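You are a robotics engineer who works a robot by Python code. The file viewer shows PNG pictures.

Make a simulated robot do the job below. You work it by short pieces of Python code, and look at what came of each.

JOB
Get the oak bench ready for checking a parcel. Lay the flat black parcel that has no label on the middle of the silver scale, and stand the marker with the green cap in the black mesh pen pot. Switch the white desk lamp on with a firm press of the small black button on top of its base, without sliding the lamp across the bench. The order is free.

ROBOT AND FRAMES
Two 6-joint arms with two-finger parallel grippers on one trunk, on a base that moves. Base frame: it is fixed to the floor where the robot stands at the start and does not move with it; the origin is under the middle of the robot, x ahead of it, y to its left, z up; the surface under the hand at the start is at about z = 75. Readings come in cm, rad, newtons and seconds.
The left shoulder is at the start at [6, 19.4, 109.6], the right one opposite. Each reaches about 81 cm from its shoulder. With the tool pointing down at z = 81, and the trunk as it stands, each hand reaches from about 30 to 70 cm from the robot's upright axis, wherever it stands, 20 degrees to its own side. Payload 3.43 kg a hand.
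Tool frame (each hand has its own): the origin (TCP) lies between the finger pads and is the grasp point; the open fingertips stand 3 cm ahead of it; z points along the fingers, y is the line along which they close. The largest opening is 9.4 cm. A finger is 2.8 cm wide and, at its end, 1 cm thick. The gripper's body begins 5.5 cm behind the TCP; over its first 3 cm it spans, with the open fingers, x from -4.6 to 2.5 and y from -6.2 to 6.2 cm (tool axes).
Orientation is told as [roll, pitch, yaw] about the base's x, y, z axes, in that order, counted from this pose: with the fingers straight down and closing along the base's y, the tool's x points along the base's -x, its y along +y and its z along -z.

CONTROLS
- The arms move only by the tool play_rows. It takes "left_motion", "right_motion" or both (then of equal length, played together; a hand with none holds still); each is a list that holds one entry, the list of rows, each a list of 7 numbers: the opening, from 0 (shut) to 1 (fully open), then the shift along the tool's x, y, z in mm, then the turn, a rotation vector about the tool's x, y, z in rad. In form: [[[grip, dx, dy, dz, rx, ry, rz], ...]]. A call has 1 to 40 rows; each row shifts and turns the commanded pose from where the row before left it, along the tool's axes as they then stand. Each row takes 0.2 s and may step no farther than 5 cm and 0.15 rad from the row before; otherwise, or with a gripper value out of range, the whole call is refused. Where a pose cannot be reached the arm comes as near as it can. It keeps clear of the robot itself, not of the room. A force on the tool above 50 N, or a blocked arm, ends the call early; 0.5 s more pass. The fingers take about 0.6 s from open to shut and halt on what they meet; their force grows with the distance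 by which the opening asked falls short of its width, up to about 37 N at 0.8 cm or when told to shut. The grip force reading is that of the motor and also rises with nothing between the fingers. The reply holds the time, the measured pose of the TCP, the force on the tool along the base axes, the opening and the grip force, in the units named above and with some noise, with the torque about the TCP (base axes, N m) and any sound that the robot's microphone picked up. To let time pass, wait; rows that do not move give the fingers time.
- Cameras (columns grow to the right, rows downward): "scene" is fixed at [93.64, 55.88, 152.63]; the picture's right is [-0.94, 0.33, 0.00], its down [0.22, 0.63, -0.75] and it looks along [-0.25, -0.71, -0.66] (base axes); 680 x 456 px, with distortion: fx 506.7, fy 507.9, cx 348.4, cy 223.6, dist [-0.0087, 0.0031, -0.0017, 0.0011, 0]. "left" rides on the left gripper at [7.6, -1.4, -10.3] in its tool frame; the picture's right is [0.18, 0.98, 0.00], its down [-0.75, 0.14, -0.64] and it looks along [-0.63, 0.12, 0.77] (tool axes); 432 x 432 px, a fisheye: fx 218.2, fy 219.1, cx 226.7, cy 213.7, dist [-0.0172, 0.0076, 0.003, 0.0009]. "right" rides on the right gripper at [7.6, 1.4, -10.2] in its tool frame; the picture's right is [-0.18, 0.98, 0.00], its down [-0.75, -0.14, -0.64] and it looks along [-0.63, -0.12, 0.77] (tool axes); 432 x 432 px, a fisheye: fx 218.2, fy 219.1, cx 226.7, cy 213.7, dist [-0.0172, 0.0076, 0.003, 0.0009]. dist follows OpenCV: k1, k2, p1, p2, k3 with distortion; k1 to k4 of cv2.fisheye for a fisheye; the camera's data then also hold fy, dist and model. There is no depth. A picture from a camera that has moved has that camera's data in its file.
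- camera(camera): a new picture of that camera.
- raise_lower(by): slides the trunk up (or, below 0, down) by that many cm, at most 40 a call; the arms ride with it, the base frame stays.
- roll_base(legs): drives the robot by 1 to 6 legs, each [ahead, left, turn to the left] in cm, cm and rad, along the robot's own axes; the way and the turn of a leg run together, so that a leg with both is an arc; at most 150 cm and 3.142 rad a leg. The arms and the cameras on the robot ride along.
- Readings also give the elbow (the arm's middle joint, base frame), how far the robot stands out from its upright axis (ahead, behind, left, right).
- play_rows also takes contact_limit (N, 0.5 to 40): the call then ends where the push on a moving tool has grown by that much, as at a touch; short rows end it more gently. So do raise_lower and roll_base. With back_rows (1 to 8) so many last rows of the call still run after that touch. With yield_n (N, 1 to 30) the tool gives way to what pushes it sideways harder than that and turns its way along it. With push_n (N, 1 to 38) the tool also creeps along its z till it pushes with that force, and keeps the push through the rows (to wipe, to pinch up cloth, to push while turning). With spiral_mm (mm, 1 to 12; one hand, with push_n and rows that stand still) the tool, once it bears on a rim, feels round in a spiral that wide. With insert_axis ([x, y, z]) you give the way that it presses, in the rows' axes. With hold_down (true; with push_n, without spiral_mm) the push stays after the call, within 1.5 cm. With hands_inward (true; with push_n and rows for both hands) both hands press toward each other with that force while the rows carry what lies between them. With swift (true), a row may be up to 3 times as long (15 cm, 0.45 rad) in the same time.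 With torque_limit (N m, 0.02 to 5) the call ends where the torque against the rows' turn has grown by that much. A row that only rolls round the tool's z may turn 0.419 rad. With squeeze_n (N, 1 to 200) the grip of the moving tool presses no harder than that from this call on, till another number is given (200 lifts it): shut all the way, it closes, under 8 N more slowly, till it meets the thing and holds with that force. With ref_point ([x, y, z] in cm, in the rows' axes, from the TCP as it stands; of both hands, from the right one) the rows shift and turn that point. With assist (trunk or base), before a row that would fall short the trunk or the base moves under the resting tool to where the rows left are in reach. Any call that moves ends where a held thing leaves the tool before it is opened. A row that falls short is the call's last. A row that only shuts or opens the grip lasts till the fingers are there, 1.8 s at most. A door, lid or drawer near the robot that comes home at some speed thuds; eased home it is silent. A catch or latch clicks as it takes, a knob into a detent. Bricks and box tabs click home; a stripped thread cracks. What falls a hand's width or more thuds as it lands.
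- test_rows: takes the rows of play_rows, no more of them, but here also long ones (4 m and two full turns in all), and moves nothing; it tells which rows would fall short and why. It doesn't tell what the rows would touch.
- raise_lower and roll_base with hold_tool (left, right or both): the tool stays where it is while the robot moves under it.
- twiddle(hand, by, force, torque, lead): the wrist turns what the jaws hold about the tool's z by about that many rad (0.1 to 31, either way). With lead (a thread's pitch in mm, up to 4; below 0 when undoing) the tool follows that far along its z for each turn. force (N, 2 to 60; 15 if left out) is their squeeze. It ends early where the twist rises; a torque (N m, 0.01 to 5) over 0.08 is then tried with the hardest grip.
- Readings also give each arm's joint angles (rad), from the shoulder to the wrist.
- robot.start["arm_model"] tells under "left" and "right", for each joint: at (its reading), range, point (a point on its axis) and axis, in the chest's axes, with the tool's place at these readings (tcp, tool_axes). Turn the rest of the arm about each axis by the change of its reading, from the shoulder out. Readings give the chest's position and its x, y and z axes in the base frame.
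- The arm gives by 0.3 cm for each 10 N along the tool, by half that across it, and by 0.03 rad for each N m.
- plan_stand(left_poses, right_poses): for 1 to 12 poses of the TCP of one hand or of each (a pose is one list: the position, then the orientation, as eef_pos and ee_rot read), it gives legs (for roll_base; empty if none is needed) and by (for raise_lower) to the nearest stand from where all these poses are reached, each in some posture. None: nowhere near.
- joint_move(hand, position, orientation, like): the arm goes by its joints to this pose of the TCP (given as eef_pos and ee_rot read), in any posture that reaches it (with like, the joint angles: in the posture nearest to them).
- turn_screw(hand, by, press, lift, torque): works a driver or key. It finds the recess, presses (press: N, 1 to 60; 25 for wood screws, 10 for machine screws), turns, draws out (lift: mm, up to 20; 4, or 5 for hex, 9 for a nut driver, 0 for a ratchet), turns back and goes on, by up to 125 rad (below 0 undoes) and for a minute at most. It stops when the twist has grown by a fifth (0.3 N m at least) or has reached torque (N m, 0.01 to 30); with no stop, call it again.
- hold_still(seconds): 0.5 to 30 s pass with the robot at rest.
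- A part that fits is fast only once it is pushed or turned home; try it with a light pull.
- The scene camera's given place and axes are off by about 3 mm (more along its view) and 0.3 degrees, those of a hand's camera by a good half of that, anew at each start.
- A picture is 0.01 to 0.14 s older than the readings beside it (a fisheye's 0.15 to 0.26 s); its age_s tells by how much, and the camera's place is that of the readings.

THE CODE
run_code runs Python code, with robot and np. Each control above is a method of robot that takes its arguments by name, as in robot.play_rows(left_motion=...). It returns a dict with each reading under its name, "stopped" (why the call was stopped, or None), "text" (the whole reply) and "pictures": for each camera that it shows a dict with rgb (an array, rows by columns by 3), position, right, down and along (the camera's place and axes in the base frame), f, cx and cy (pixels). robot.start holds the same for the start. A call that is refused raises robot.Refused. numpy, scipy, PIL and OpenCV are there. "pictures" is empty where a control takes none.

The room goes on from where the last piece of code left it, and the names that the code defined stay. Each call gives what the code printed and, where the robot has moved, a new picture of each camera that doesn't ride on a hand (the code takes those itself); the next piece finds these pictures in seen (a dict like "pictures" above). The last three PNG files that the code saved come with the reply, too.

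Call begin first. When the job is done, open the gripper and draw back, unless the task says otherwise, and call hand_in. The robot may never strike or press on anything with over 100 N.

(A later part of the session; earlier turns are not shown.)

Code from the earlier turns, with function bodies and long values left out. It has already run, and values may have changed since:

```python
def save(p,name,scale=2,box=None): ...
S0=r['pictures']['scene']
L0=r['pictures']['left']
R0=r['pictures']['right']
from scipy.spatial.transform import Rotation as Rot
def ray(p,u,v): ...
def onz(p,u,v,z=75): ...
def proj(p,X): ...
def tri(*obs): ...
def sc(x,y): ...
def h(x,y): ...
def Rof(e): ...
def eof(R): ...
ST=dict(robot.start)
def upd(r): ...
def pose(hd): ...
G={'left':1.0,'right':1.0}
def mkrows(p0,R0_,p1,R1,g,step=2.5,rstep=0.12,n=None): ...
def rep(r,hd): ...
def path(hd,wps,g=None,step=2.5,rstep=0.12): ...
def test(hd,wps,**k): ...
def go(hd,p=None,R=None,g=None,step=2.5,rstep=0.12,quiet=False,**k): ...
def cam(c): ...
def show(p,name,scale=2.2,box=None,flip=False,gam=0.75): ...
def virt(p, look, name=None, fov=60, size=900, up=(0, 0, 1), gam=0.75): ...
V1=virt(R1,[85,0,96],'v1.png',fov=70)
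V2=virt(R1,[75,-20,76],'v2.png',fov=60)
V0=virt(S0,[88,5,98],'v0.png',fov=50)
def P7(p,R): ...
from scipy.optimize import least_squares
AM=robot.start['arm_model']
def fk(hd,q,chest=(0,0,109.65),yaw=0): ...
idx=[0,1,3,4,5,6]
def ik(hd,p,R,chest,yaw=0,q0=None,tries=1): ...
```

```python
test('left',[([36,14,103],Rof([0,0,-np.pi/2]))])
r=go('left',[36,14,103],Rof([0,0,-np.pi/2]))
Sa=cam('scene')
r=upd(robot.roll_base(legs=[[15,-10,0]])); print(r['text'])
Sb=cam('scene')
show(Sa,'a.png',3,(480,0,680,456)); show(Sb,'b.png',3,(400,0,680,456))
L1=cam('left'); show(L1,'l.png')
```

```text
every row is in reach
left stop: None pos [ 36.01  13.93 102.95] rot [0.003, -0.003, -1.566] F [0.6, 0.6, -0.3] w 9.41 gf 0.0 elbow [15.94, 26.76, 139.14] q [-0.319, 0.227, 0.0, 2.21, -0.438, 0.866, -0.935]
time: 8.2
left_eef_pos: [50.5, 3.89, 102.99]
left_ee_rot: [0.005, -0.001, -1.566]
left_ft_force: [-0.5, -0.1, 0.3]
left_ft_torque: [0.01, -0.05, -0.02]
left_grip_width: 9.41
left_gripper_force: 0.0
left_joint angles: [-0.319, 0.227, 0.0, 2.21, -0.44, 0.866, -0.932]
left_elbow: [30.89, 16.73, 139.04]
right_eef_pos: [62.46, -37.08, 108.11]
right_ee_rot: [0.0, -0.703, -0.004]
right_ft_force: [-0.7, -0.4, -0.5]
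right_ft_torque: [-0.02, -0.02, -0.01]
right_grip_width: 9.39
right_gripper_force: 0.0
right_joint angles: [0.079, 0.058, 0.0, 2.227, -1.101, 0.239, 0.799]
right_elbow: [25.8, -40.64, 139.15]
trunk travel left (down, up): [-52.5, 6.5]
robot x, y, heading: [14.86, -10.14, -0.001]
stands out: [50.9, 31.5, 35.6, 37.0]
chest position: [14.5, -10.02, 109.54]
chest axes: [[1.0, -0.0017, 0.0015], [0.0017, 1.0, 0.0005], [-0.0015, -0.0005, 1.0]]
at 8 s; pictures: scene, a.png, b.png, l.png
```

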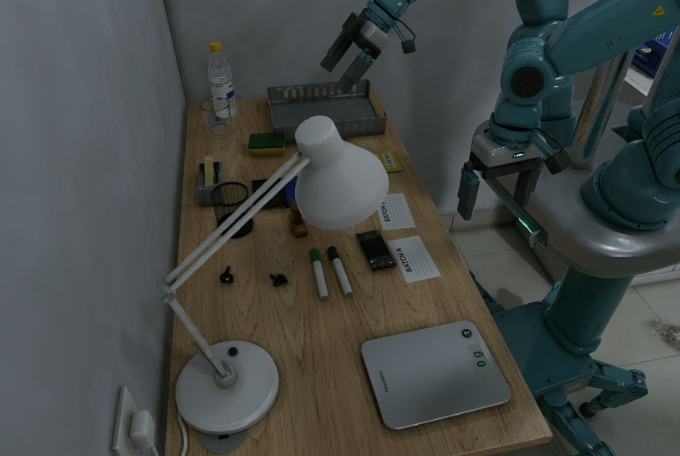

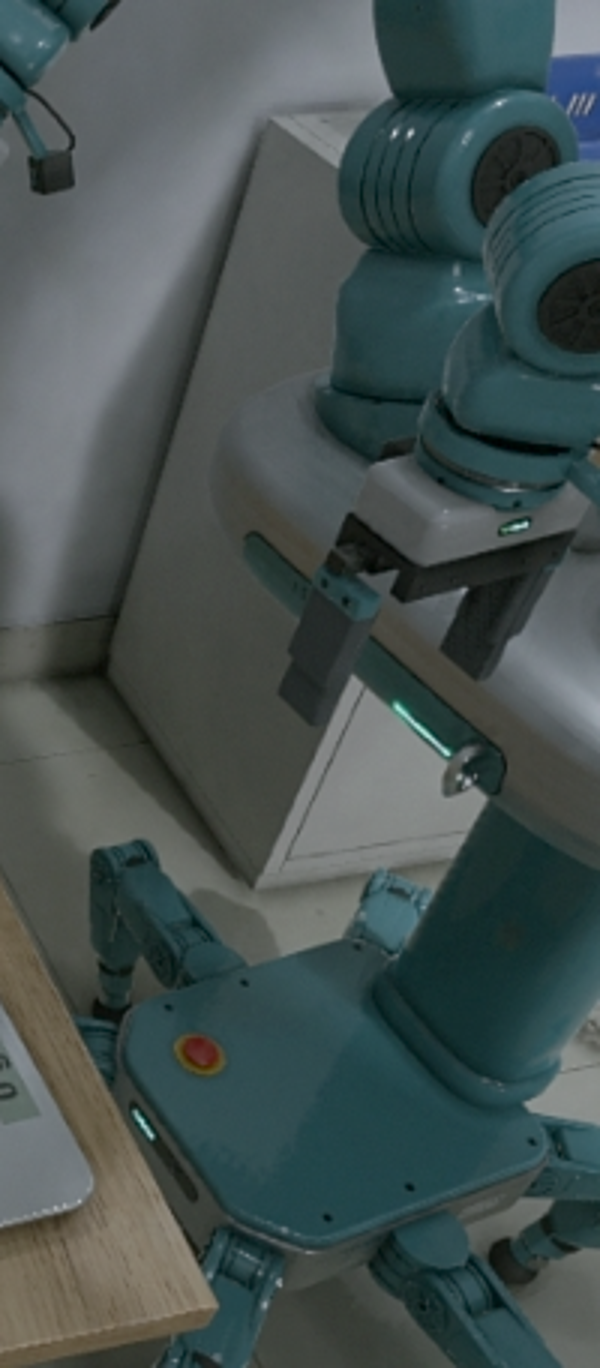

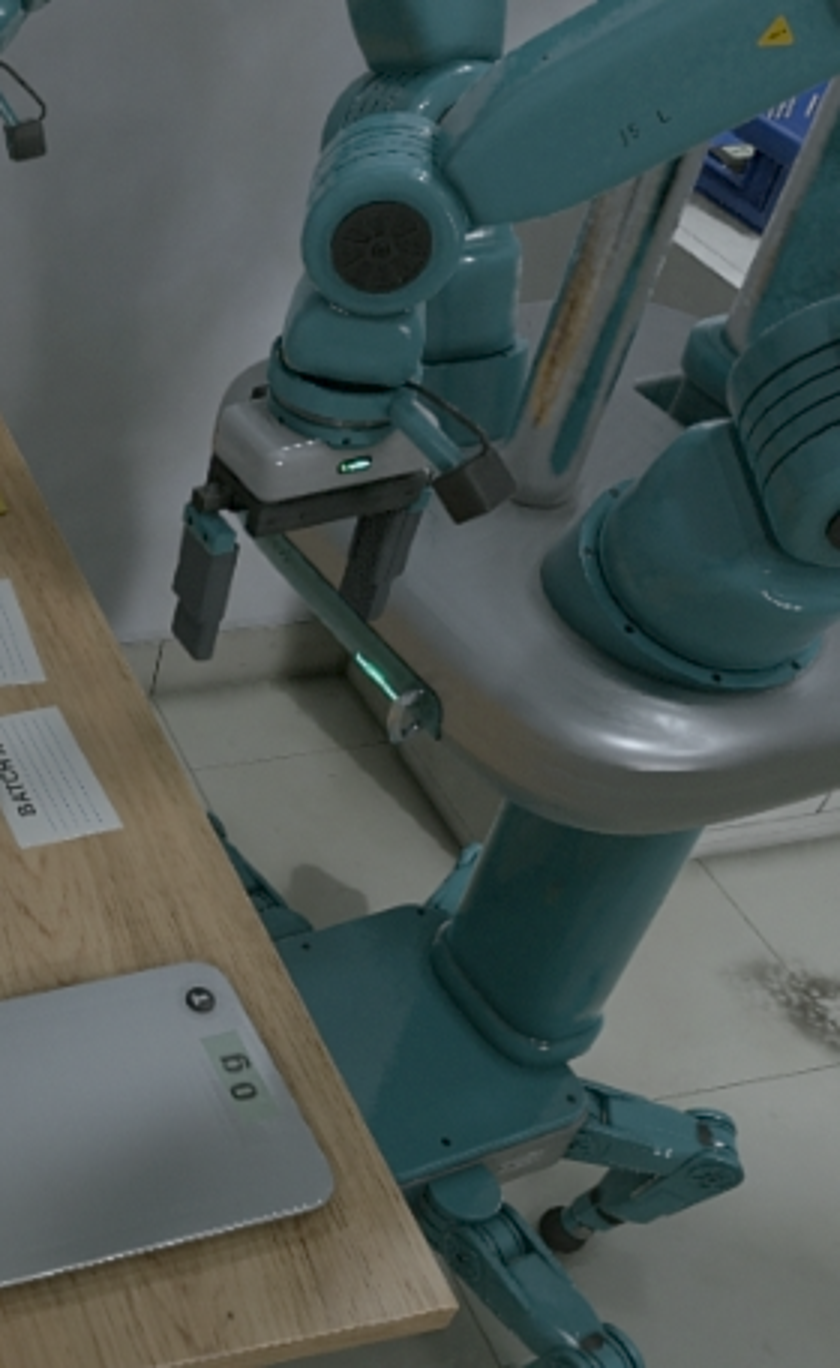

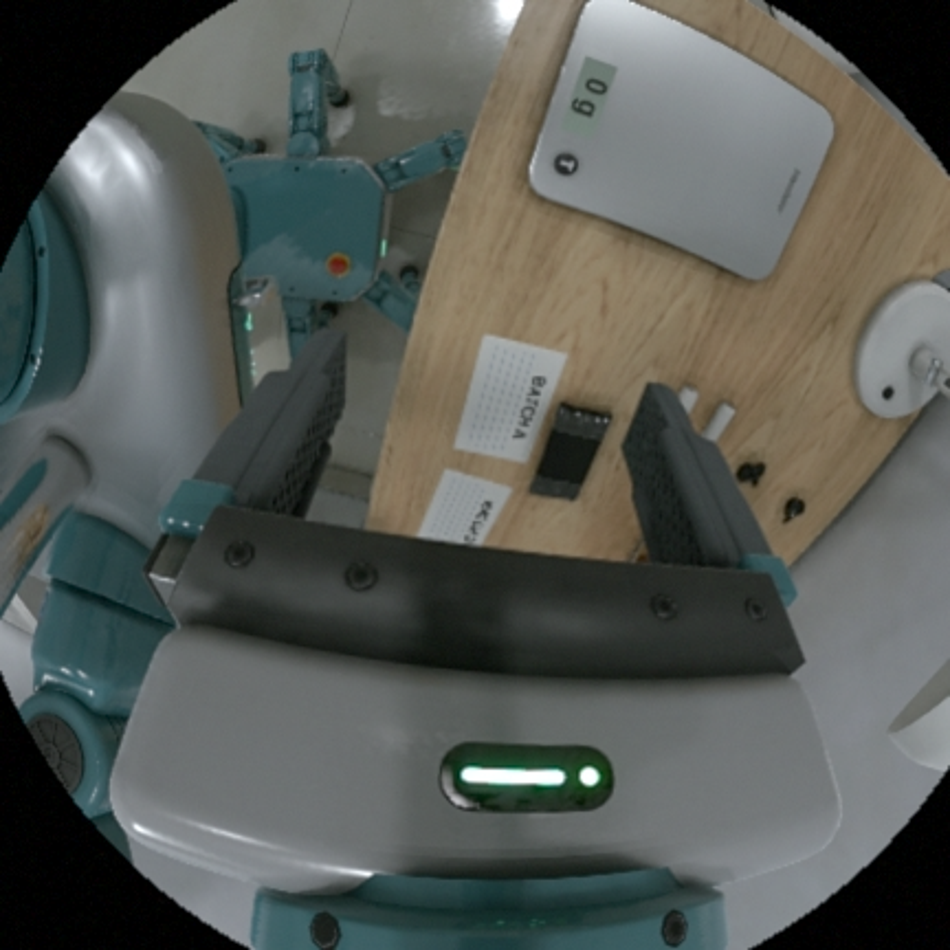

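```python
go('right',[60,-44,108])
Rp=Rof([0,0,-np.pi/2-0.05])
test('left',[([55,-10,97],Rp),([62.3,-16.2,88],Rp),([62.3,-16.2,78],Rp)])
go('left',[55,-10,97],Rp); go('left',[62.3,-16.2,88],Rp)
robot.hold_still(seconds=0.5)
L2=cam('left'); show(L2,'l.png')
V3=virt(L2,[62.3,-16.2,76],'v.png',fov=60,up=(1,0,0))
V4=virt(L1,[64,15,76.7],'v4.png',fov=60,up=(1,0,0))
```

```text
right stop: None pos [ 60.22 -44.1  108.02] rot [0.0, -0.701, -0.004] F [-0.7, -0.2, 0.0] w 9.39 gf 0.1 elbow [23.42, -41.36, 139.07] q [0.323, -0.021, 0.0, 2.218, -0.25, 0.178, -0.223]
every row is in reach
left stop: None pos [ 54.71 -10.14  97.05] rot [-0.001, 0.002, -1.623] F [0.6, -0.3, -1.2] w 9.41 gf 0.1 elbow [39.65, 6.17, 135.11] q [-0.555, 0.665, 0.0, 1.927, -0.424, 0.791, -0.726]
left stop: None pos [ 62.45 -16.03  88.03] rot [-0.001, 0.002, -1.623] F [-0.6, 0.2, 0.4] w 9.41 gf 0.1 elbow [46.57, -0.15, 125.95] q [-0.511, 1.079, 0.0, 1.489, -0.429, 0.803, -0.771]
at 13 s; pictures: scene, l.png, v.png, v4.png
```

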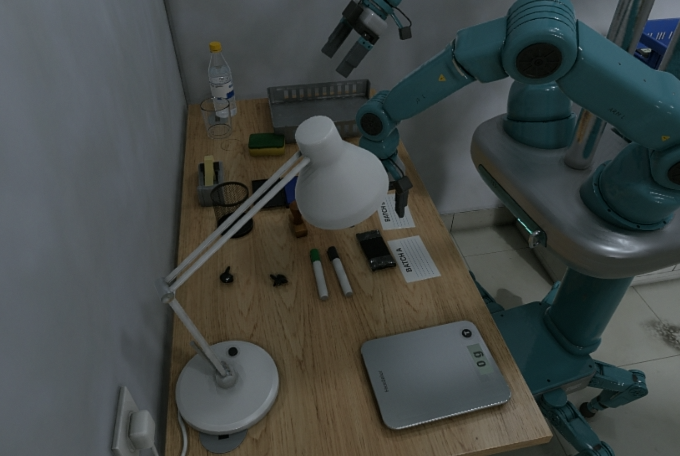

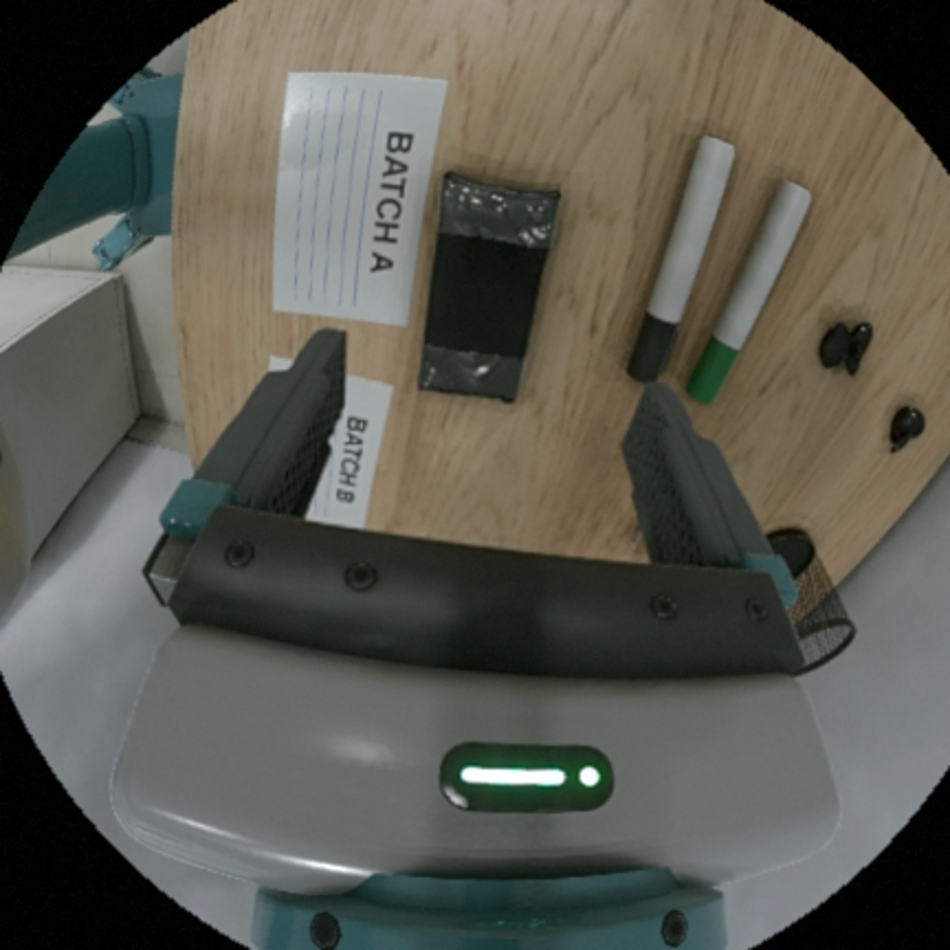

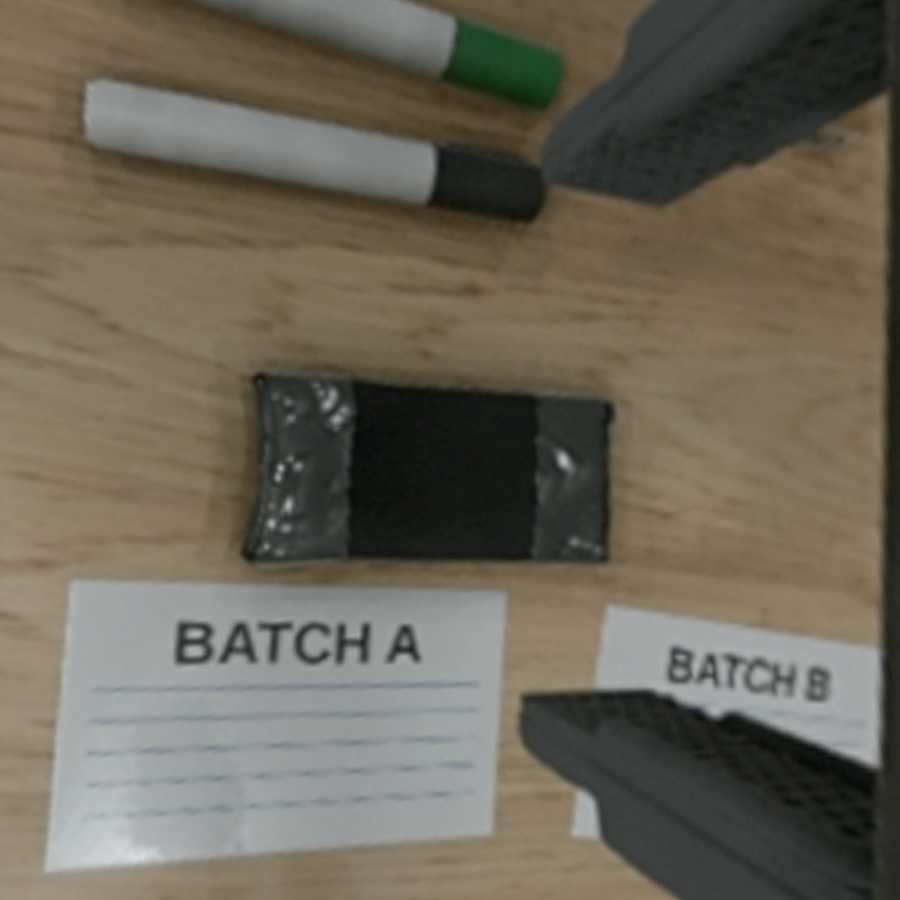

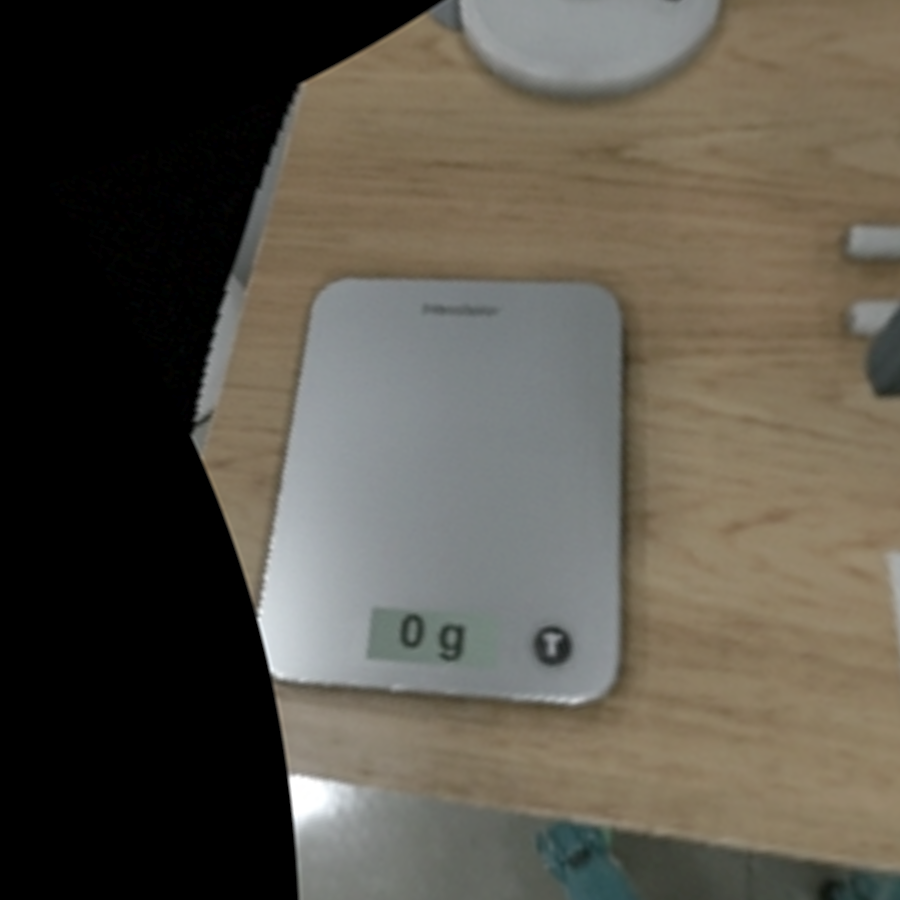

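```python
c=[onz(V3,u,v,76.0) for u,v in [(256,374),(612,402),(607,560),(245,558)]]
print(np.array(c),np.mean(c,0))
print('card',[onz(V3,u,v,75) for u,v in [(72,581),(506,591),(493,834),(46,870)]])
print('card tri',tri((V3,72,581),(V0,686,416)),tri((V3,72,581),(V0,707,502),(V2,158,627)),tri((V3,506,591),(V0,686,416),(V2,376,666)))
print('parcel tri',tri((V3,612,402),(V0,626,394),(V2,455,570)),tri((V3,245,558),(V0,692,464),(V2,237,614)))
print('T',tri((V4,552,646),(V0,811,620),(L0,*h(487,355))))
for z in (76.7,):
    c=[onz(V4,u,v,z) for u,v in [(316,277),(622,283),(619,706),(250,678)]]; print(np.array(c),np.mean(c,0))
    c=[onz(V0,u,v,z) for u,v in [(595,597),(826,594),(884,763),(621,768)]]; print(np.array(c),np.mean(c,0))
print('green',onz(L2,*h(700,397),75.9),onz(L2,*h(797,188),75.9),'black',onz(L2,*h(641,376),75.9),onz(L2,*h(718,142),75.9))
```

```text
[[ 64.34 -10.48  76.  ]
 [ 63.94 -21.81  76.  ]
 [ 58.82 -21.58  76.  ]
 [ 59.26 -10.23  76.  ]] [ 61.59 -16.03  76.  ]
card [array([58.7 , -5.84, 75.  ]), array([ 57.84, -18.46,  75.  ]), array([ 50.25, -17.99,  75.  ]), array([51.21, -5.35, 75.  ])]
card tri (array([61.68, -7.6 , 86.29]), [1.74, 1.74]) (array([59.15, -5.93, 75.  ]), [0.45, 0.49, 0.07]) (array([ 58.16, -18.42,  75.27]), [0.29, 0.26, 0.04])
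parcel tri (array([ 64.35, -21.82,  76.13]), [0.43, 0.33, 0.15]) (array([ 59.74, -10.38,  76.13]), [0.5, 0.45, 0.06])
T (array([54.56, 10.11, 76.23]), [0.37, 0.2, 0.17])
[[74.95 22.66 76.7 ]
 [73.4   5.63 76.7 ]
 [51.58  7.56 76.7 ]
 [52.94 24.33 76.7 ]] [63.22 15.05 76.7 ]
[[74.3   5.56 76.7 ]
 [52.5   7.64 76.7 ]
 [54.04 24.37 76.7 ]
 [75.75 22.4  76.7 ]] [64.15 14.99 76.7 ]
green [ 74.43 -19.76  75.9 ] [75.91 -6.86 75.9 ] black [ 70.5  -19.13  75.9 ] [71.07 -6.16 75.9 ]
at 13 s; pictures: none, as the robot has not moved
```

```python
Rp=Rof([0,0,-np.pi/2-0.037])
go('left',[61.6,-16.03,81],Rp,g=0.75)
go('left',[61.6,-16.03,79.5],Rp)
L3=cam('left'); show(L3,'l.png')
p,R=pose('left')
for s in (-1,1): print(proj(L3,p+R@np.array([0,s*ST['left_grip_width']/2,3]))*2.2, proj(L3,p+R@np.array([1.4,s*ST['left_grip_width']/2,3]))*2.2)
r=go('left',[61.6,-16.03,77.6],Rp,step=0.2,contact_limit=3)
```

```text
left stop: None pos [ 61.63 -16.17  80.91] rot [0.001, -0.007, -1.601] F [0.3, 0.2, 0.7] w 7.08 gf 0.1 elbow [48.4, -1.16, 121.72] q [-0.473, 1.215, 0.0, 1.499, -0.515, 0.651, -0.681]
left stop: None pos [ 61.6  -16.01  79.44] rot [-0.004, 0.002, -1.613] F [0.7, -0.3, 0.2] w 7.08 gf 0.0 elbow [48.68, -1.43, 120.63] q [-0.466, 1.255, 0.0, 1.473, -0.531, 0.651, -0.681]
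[386.39 373.06] [389.44 333.01]
[602.29 407.85] [615.3  371.39]
left stop: stopped in row 10 (left hand): the force on the tool changed by as much as was asked; the commanded pose now lies on the row's line, as far along as the tool got pos [ 61.62 -15.9   78.07] rot [0.002, -0.001, -1.606] F [-0.6, 0.4, 0.7] w 7.08 gf 0.0 elbow [49.29, -1.8, 119.65] q [-0.456, 1.286, 0.0, 1.464, -0.557, 0.623, -0.654]
time: 17.8
left_eef_pos: [61.62, -15.9, 78.07]
left_ee_rot: [0.002, -0.001, -1.606]
left_ft_force: [-0.6, 0.4, 0.7]
left_ft_torque: [-0.01, 0.01, -0.01]
left_grip_width: 7.08
left_gripper_force: 0.0
left_joint angles: [-0.456, 1.286, 0.0, 1.464, -0.557, 0.623, -0.654]
left_elbow: [49.29, -1.8, 119.65]
right_eef_pos: [60.18, -44.01, 108.0]
right_ee_rot: [-0.001, -0.701, -0.004]
right_ft_force: [-0.1, 0.2, 0.7]
right_ft_torque: [0.01, 0.02, 0.01]
right_grip_width: 9.39
right_gripper_force: 0.1
right_joint angles: [0.321, -0.019, 0.0, 2.218, -0.26, 0.18, -0.213]
right_elbow: [23.42, -41.36, 139.07]
left joints allow a turn about the tool's z of: [2.269, -3.665]
trunk travel left (down, up): [-52.5, 6.5]
robot x, y, heading: [14.86, -10.15, -0.001]
stands out: [52.2, 31.4, 35.6, 40.1]
chest position: [14.72, -9.96, 109.52]
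chest axes: [[1.0, -0.0017, 0.0003], [0.0017, 1.0, -0.0001], [-0.0003, 0.0001, 1.0]]
stopped in row 10 (left hand): the force on the tool changed by as much as was asked; the commanded pose now lies on the row's line, as far along as the tool got
at 18 s; pictures: scene, l.png
```

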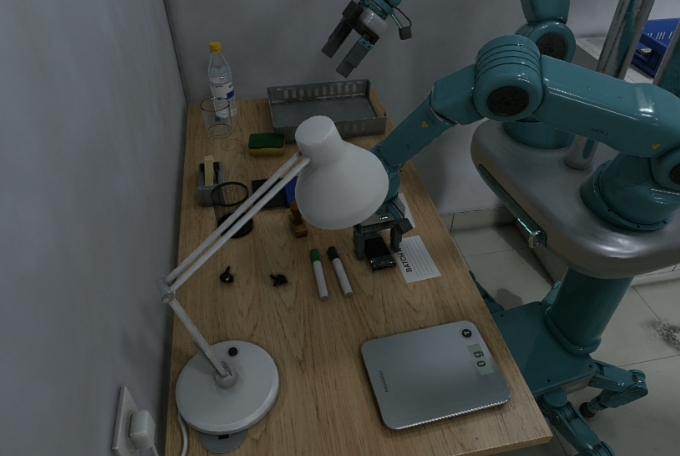

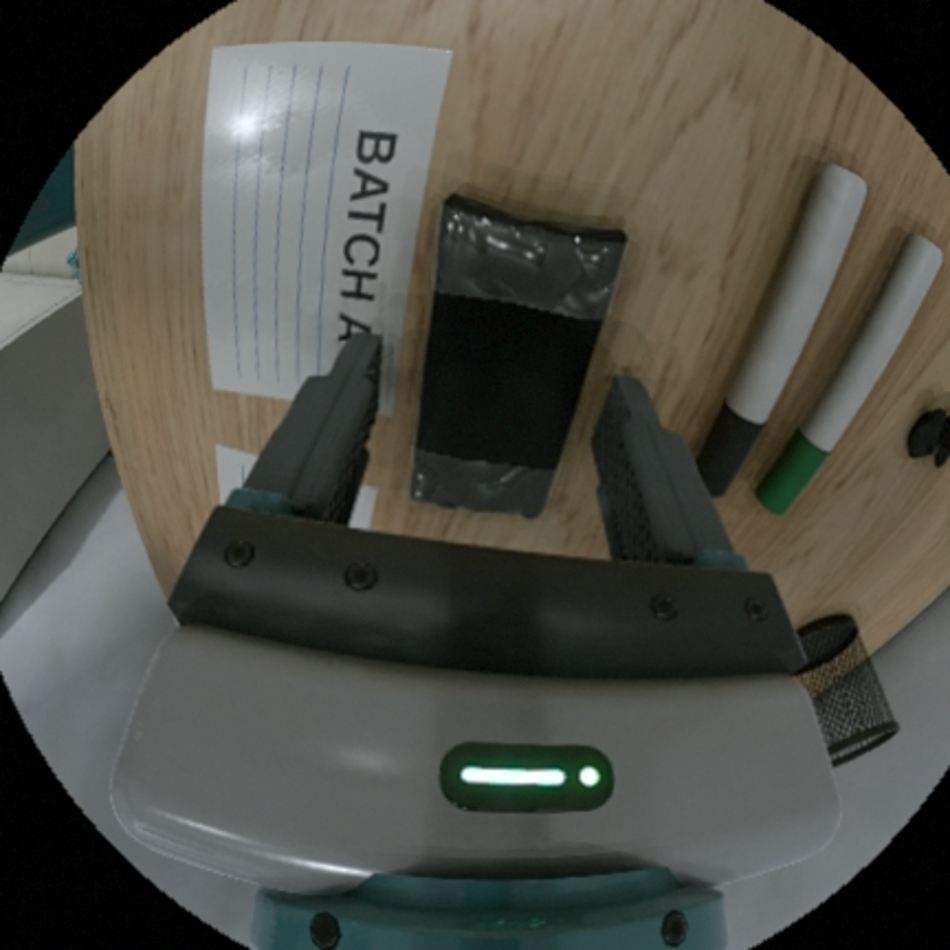

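```python
go('left',[61.6,-16.0,78.25],Rp)
def grip(hd,g,n=1,**k):
    G[hd]=g
    r=upd(robot.play_rows(**{hd+'_motion':[[[g,0,0,0,0,0,0]]*n]},**k)); rep(r,hd); return r
grip('left',0,n=4,squeeze_n=15)
Pg=pose('left')
La=cam('left'); show(La,'a.png')
go('left',[61.6,-16.0,83],Rp,step=1)
r=upd(robot.hold_still(seconds=1)); rep(r,'left')
L4=cam('left'); show(L4,'l.png')
```

```text
left stop: None pos [ 61.55 -16.18  78.28] rot [0.004, -0.001, -1.606] F [0.3, 0.0, 1.6] w 7.08 gf 0.1 elbow [49.02, -2.03, 119.93] q [-0.459, 1.281, 0.0, 1.468, -0.555, 0.625, -0.653]
left stop: None pos [ 61.6  -16.21  78.27] rot [0.004, -0.001, -1.606] F [0.5, 0.0, 0.3] w 5.24 gf 13.2 elbow [49.02, -2.03, 119.93] q [-0.459, 1.283, 0.0, 1.466, -0.555, 0.627, -0.654]
left stop: None pos [ 61.56 -15.85  82.99] rot [-0.003, 0.004, -1.606] F [0.2, 1.0, 0.3] w 5.24 gf 13.6 elbow [47.71, -0.96, 123.22] q [-0.487, 1.171, 0.0, 1.51, -0.49, 0.698, -0.7]
left stop: None pos [ 61.57 -15.84  82.99] rot [-0.003, 0.002, -1.606] F [-0.3, -1.2, -0.3] w 5.24 gf 13.7 elbow [47.7, -0.73, 123.1] q [-0.485, 1.171, 0.0, 1.508, -0.492, 0.698, -0.7]
at 23 s; pictures: scene, a.png, l.png
```

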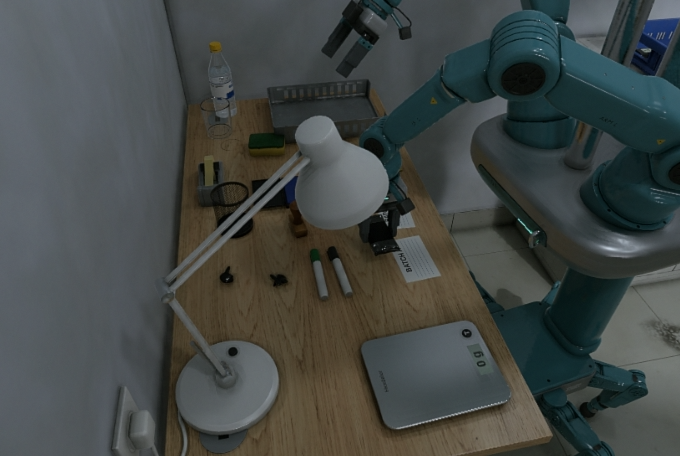

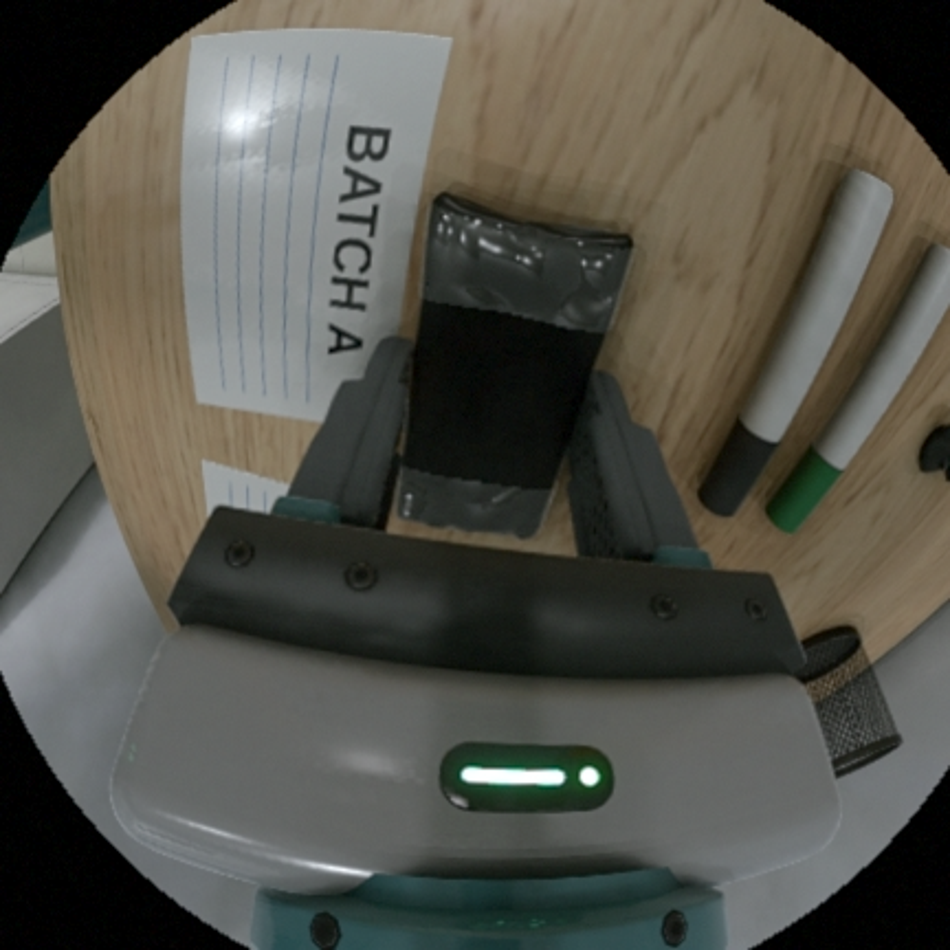

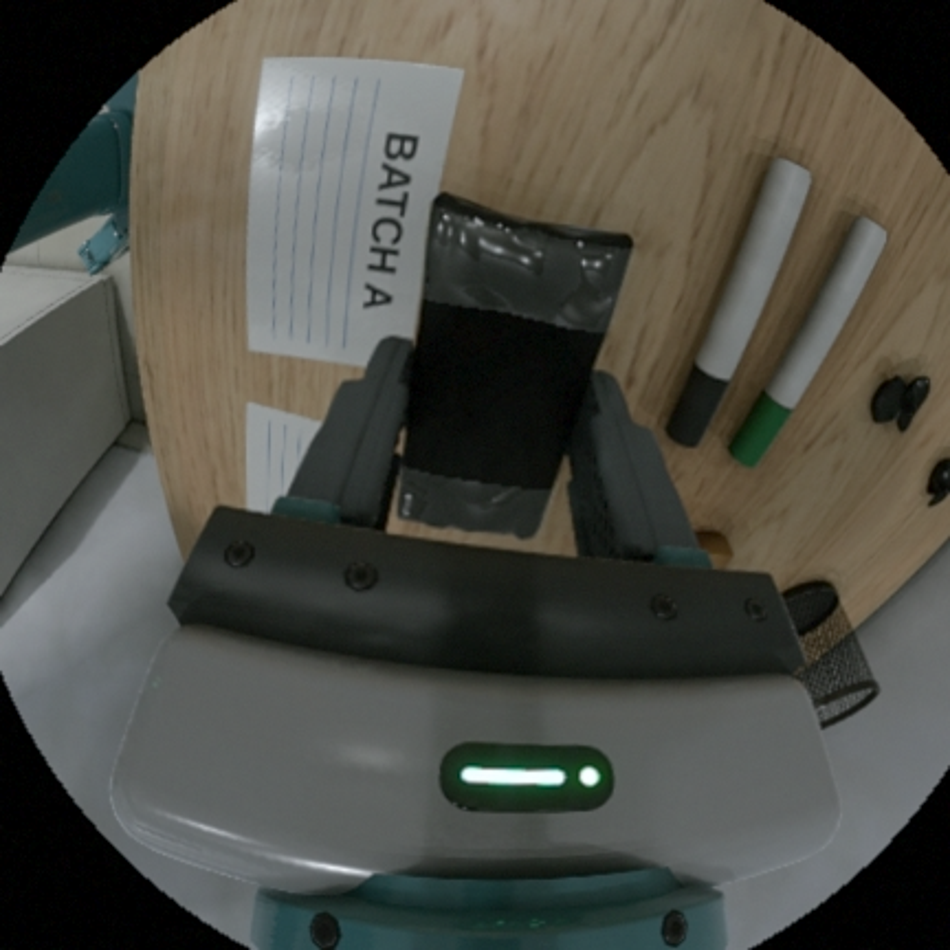

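```python
Rs=Rof([0,0,-np.pi/2-0.09])
test('left',[([56,-10,84],Rp),([56,13,84],Rs),([63.3,15.05,84],Rs),([63.3,15.05,79],Rs)])
go('left',[56,-10,84],Rp); go('left',[56,13,84],Rs); go('left',[63.3,15.05,84],Rs,step=1.5)
robot.hold_still(seconds=0.5)
L5=cam('left'); show(L5,'l.png')
V5=virt(L5,[63.3,15,76.6],'v.png',fov=90,up=(1,0,0))
```

```text
every row is in reach
left stop: None pos [ 56.18 -10.16  84.  ] rot [-0.006, 0.002, -1.614] F [-0.2, 0.0, -0.2] w 5.24 gf 13.3 elbow [46.57, 3.25, 127.63] q [-0.438, 0.986, 0.0, 1.895, -0.675, 0.52, -0.541]
left stop: None pos [55.83 13.17 84.09] rot [0.004, -0.002, -1.655] F [-0.1, 0.8, -0.5] w 5.24 gf 13.4 elbow [43.99, 20.23, 129.06] q [0.152, 0.698, 0.0, 2.122, -0.944, 0.429, -0.916]
left stop: None pos [63.39 15.03 83.69] rot [0.003, 0.002, -1.665] F [0.9, -0.2, -0.2] w 5.24 gf 13.1 elbow [46.26, 20.26, 126.07] q [0.166, 0.817, 0.0, 1.782, -0.663, 0.583, -1.264]
at 29 s; pictures: scene, l.png, v.png
```

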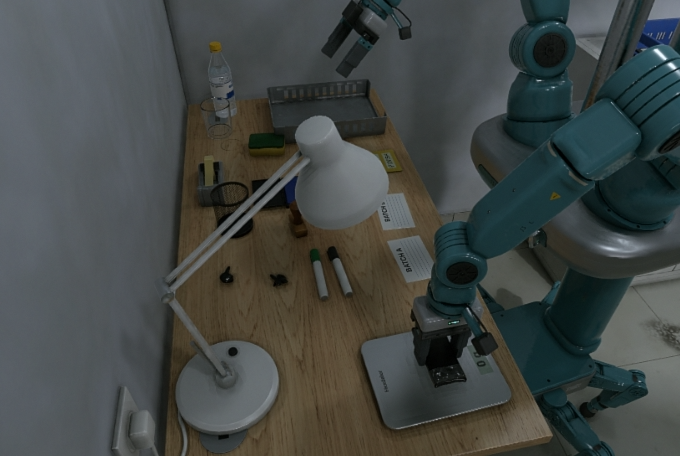

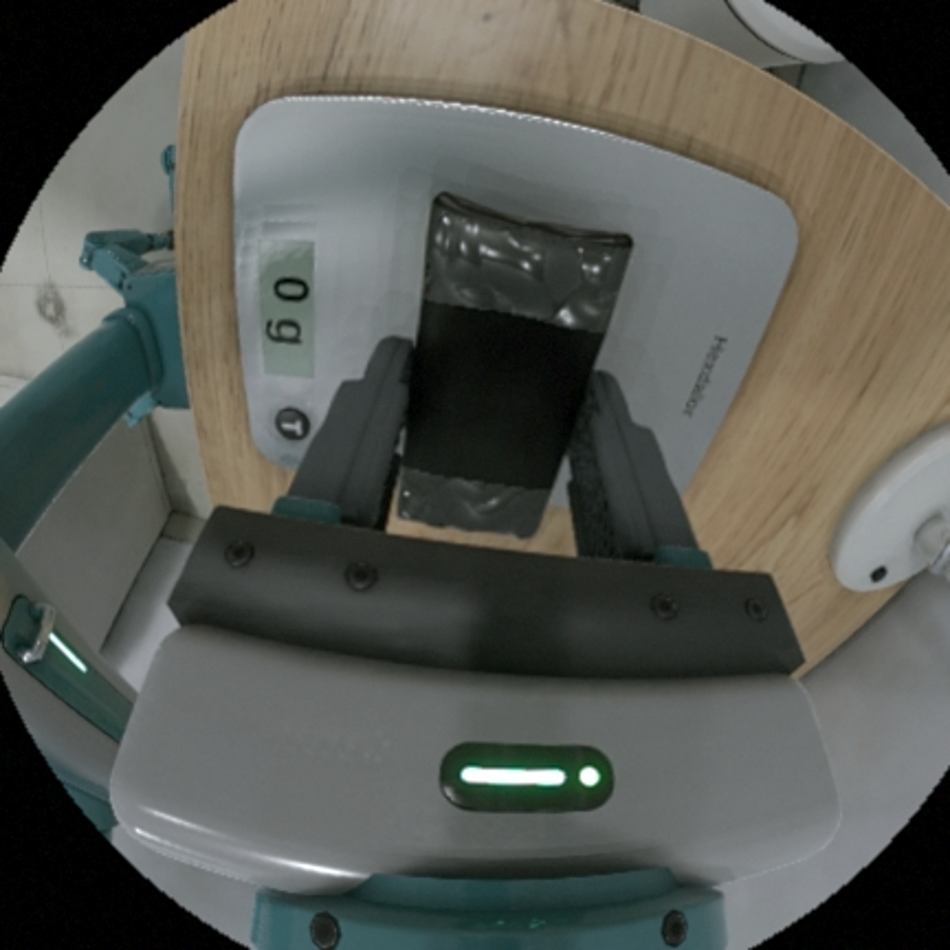

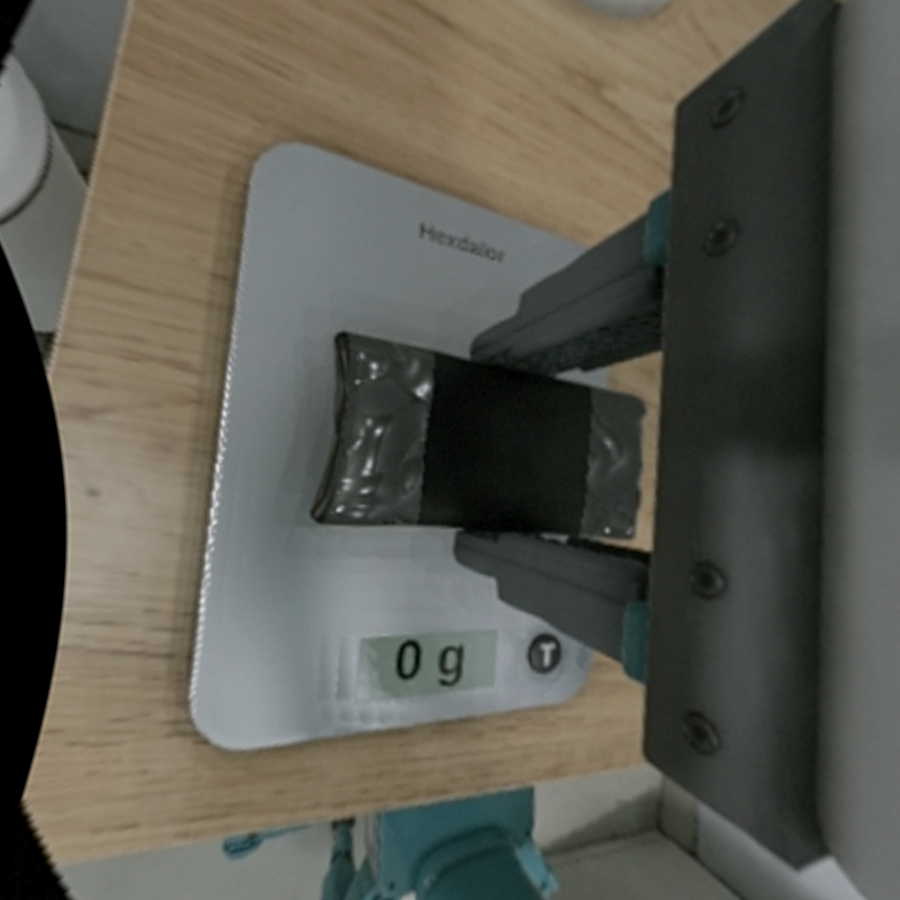

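```python
X,res=tri((V5,544,653),(V4,552,646),(L0,*h(487,355)));print('T',X,res)
z=76.7
e={n:[onz(V5,u,v,z) for u,v in pts] for n,pts in dict(left=[(247,200),(192,690)],far=[(330,151),(580,243)],near=[(260,749),(550,705)],right=[(608,378),(592,665)]).items()}
print(e)
ax=np.array([np.cos(-0.088),np.sin(-0.088),0]);ay=np.array([-ax[1],ax[0],0])
cx_=(np.mean([p@ax for p in e['far']])+np.mean([p@ax for p in e['near']]))/2
cy_=(np.mean([p@ay for p in e['left']])+np.mean([p@ay for p in e['right']]))/2
SC=cx_*ax+cy_*ay;print('scale centre',SC)
p,R=pose('left')
c=np.array([onz(V5,u,v,p[2]-2.2) for u,v in [(338,332),(646,399),(635,538),(312,518)]]);print(c,c.mean(0),p)
```

```text
T [54.22 10.24 76.86] [0.2, 0.12, 0.32]
{'left': [array([72.15, 23.04, 76.7 ]), array([55.18, 24.43, 76.7 ])], 'far': [array([74.82, 20.15, 76.7 ]), array([73.72,  7.95, 76.7 ])], 'near': [array([52.74, 22.31, 76.7 ]), array([51.64, 10.  , 76.7 ])], 'right': [array([67.09,  6.26, 76.7 ]), array([53.01,  7.51, 76.7 ])]}
scale centre [63.24 15.19  0.  ]
[[66.33 20.62 81.49]
 [65.18  8.94 81.49]
 [59.92  9.62 81.49]
 [61.2  21.26 81.49]] [63.16 15.11 81.49] [63.39 15.03 83.69]
at 29 s; pictures: none, as the robot has not moved
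```

```python
go('left',[63.4,15.1,81.0],Rs,step=1)
r=go('left',[63.4,15.1,79.2],Rs,step=0.12,contact_limit=2.5)
show(cam('left'),'l.png')
```

```text
left stop: None pos [63.36 15.05 81.04] rot [-0.004, 0.004, -1.663] F [-0.1, 0.5, 0.8] w 5.24 gf 13.2 elbow [47.06, 20.18, 124.43] q [0.187, 0.887, 0.0, 1.756, -0.71, 0.55, -1.225]
left stop: stopped in row 12 (left hand): the force on the tool changed by as much as was asked; the commanded pose now lies on the row's line, as far along as the tool got pos [63.26 15.05 80.02] rot [-0.003, 0.002, -1.661] F [-0.3, -0.3, 0.0] w 5.24 gf 13.8 elbow [47.49, 20.03, 123.62] q [0.197, 0.909, 0.0, 1.752, -0.73, 0.531, -1.211]
time: 32.8
left_eef_pos: [63.26, 15.05, 80.02]
left_ee_rot: [-0.003, 0.002, -1.661]
left_ft_force: [-0.3, -0.3, 0.0]
left_ft_torque: [-0.02, 0.02, 0.01]
left_grip_width: 5.24
left_gripper_force: 13.8
left_joint angles: [0.197, 0.909, 0.0, 1.752, -0.73, 0.531, -1.211]
left_elbow: [47.49, 20.03, 123.62]
right_eef_pos: [60.15, -44.07, 107.98]
right_ee_rot: [-0.002, -0.703, -0.002]
right_ft_force: [0.5, -0.3, 0.7]
right_ft_torque: [0.0, 0.01, -0.01]
right_grip_width: 9.39
right_gripper_force: 0.0
right_joint angles: [0.321, -0.019, 0.0, 2.218, -0.26, 0.18, -0.213]
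right_elbow: [23.42, -41.36, 139.07]
left joints allow a turn about the tool's z of: [1.745, -4.189]
trunk travel left (down, up): [-52.5, 6.5]
robot x, y, heading: [14.86, -10.15, -0.001]
stands out: [53.9, 31.4, 36.8, 40.1]
chest position: [14.71, -10.1, 109.69]
chest axes: [[1.0, -0.0017, 0.0], [0.0017, 1.0, 0.0], [0.0, 0.0, 1.0]]
stopped in row 12 (left hand): the force on the tool changed by as much as was asked; the commanded pose now lies on the row's line, as far along as the tool got
at 33 s; pictures: scene, l.png
```

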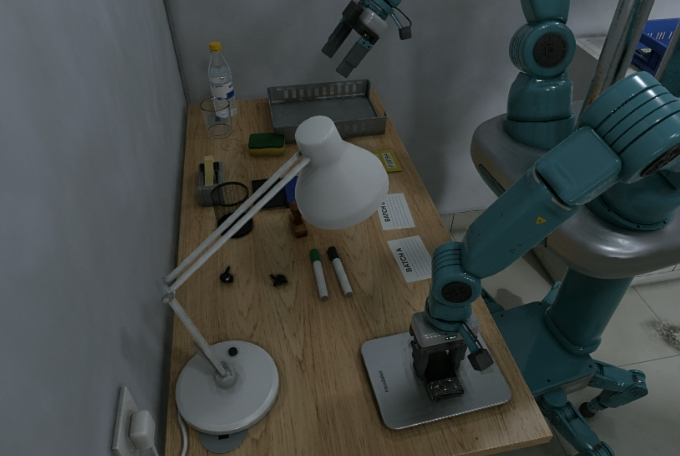

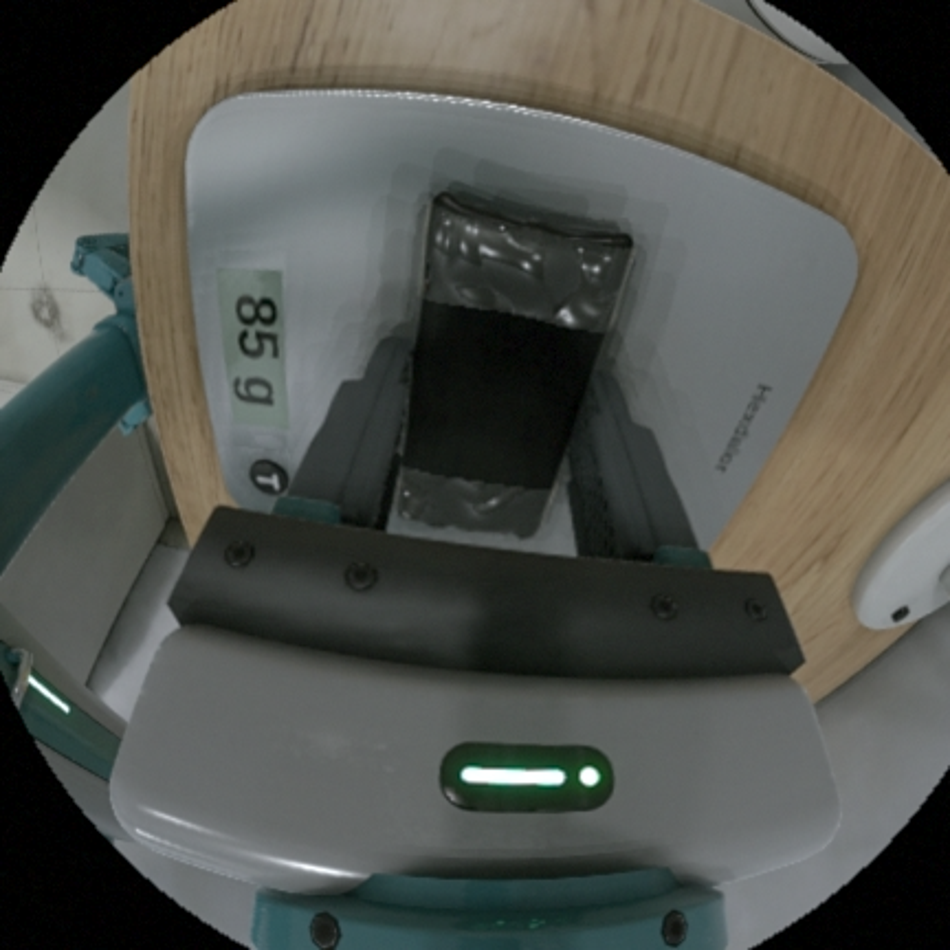

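```python
grip('left',0.75,n=3)
go('left',[63.3,15.1,84],Rs,step=1)
go('left',[60,16,90],Rs,g=1)
robot.hold_still(seconds=0.5)
L6=cam('left'); show(L6,'l.png')
V6=virt(L6,[63.3,15,76.6],'v.png',fov=70,up=(1,0,0))
```

```text
left stop: None pos [63.26 15.05 80.02] rot [-0.003, 0.002, -1.661] F [0.0, 0.3, 0.5] w 7.03 gf 0.0 elbow [47.86, 20.44, 123.68] q [0.197, 0.909, 0.0, 1.752, -0.73, 0.531, -1.211]
left stop: None pos [63.36 15.04 84.08] rot [0.0, -0.006, -1.66] F [0.0, 0.2, -0.4] w 7.03 gf 0.1 elbow [46.11, 20.25, 126.33] q [0.169, 0.813, 0.0, 1.78, -0.644, 0.585, -1.281]
left stop: None pos [60.01 16.03 89.88] rot [0.001, -0.005, -1.664] F [0.2, -0.3, -0.8] w 9.44 gf 0.0 elbow [41.52, 20.69, 131.41] q [0.155, 0.6, 0.0, 1.943, -0.602, 0.63, -1.318]
at 37 s; pictures: scene, l.png, v.png
```

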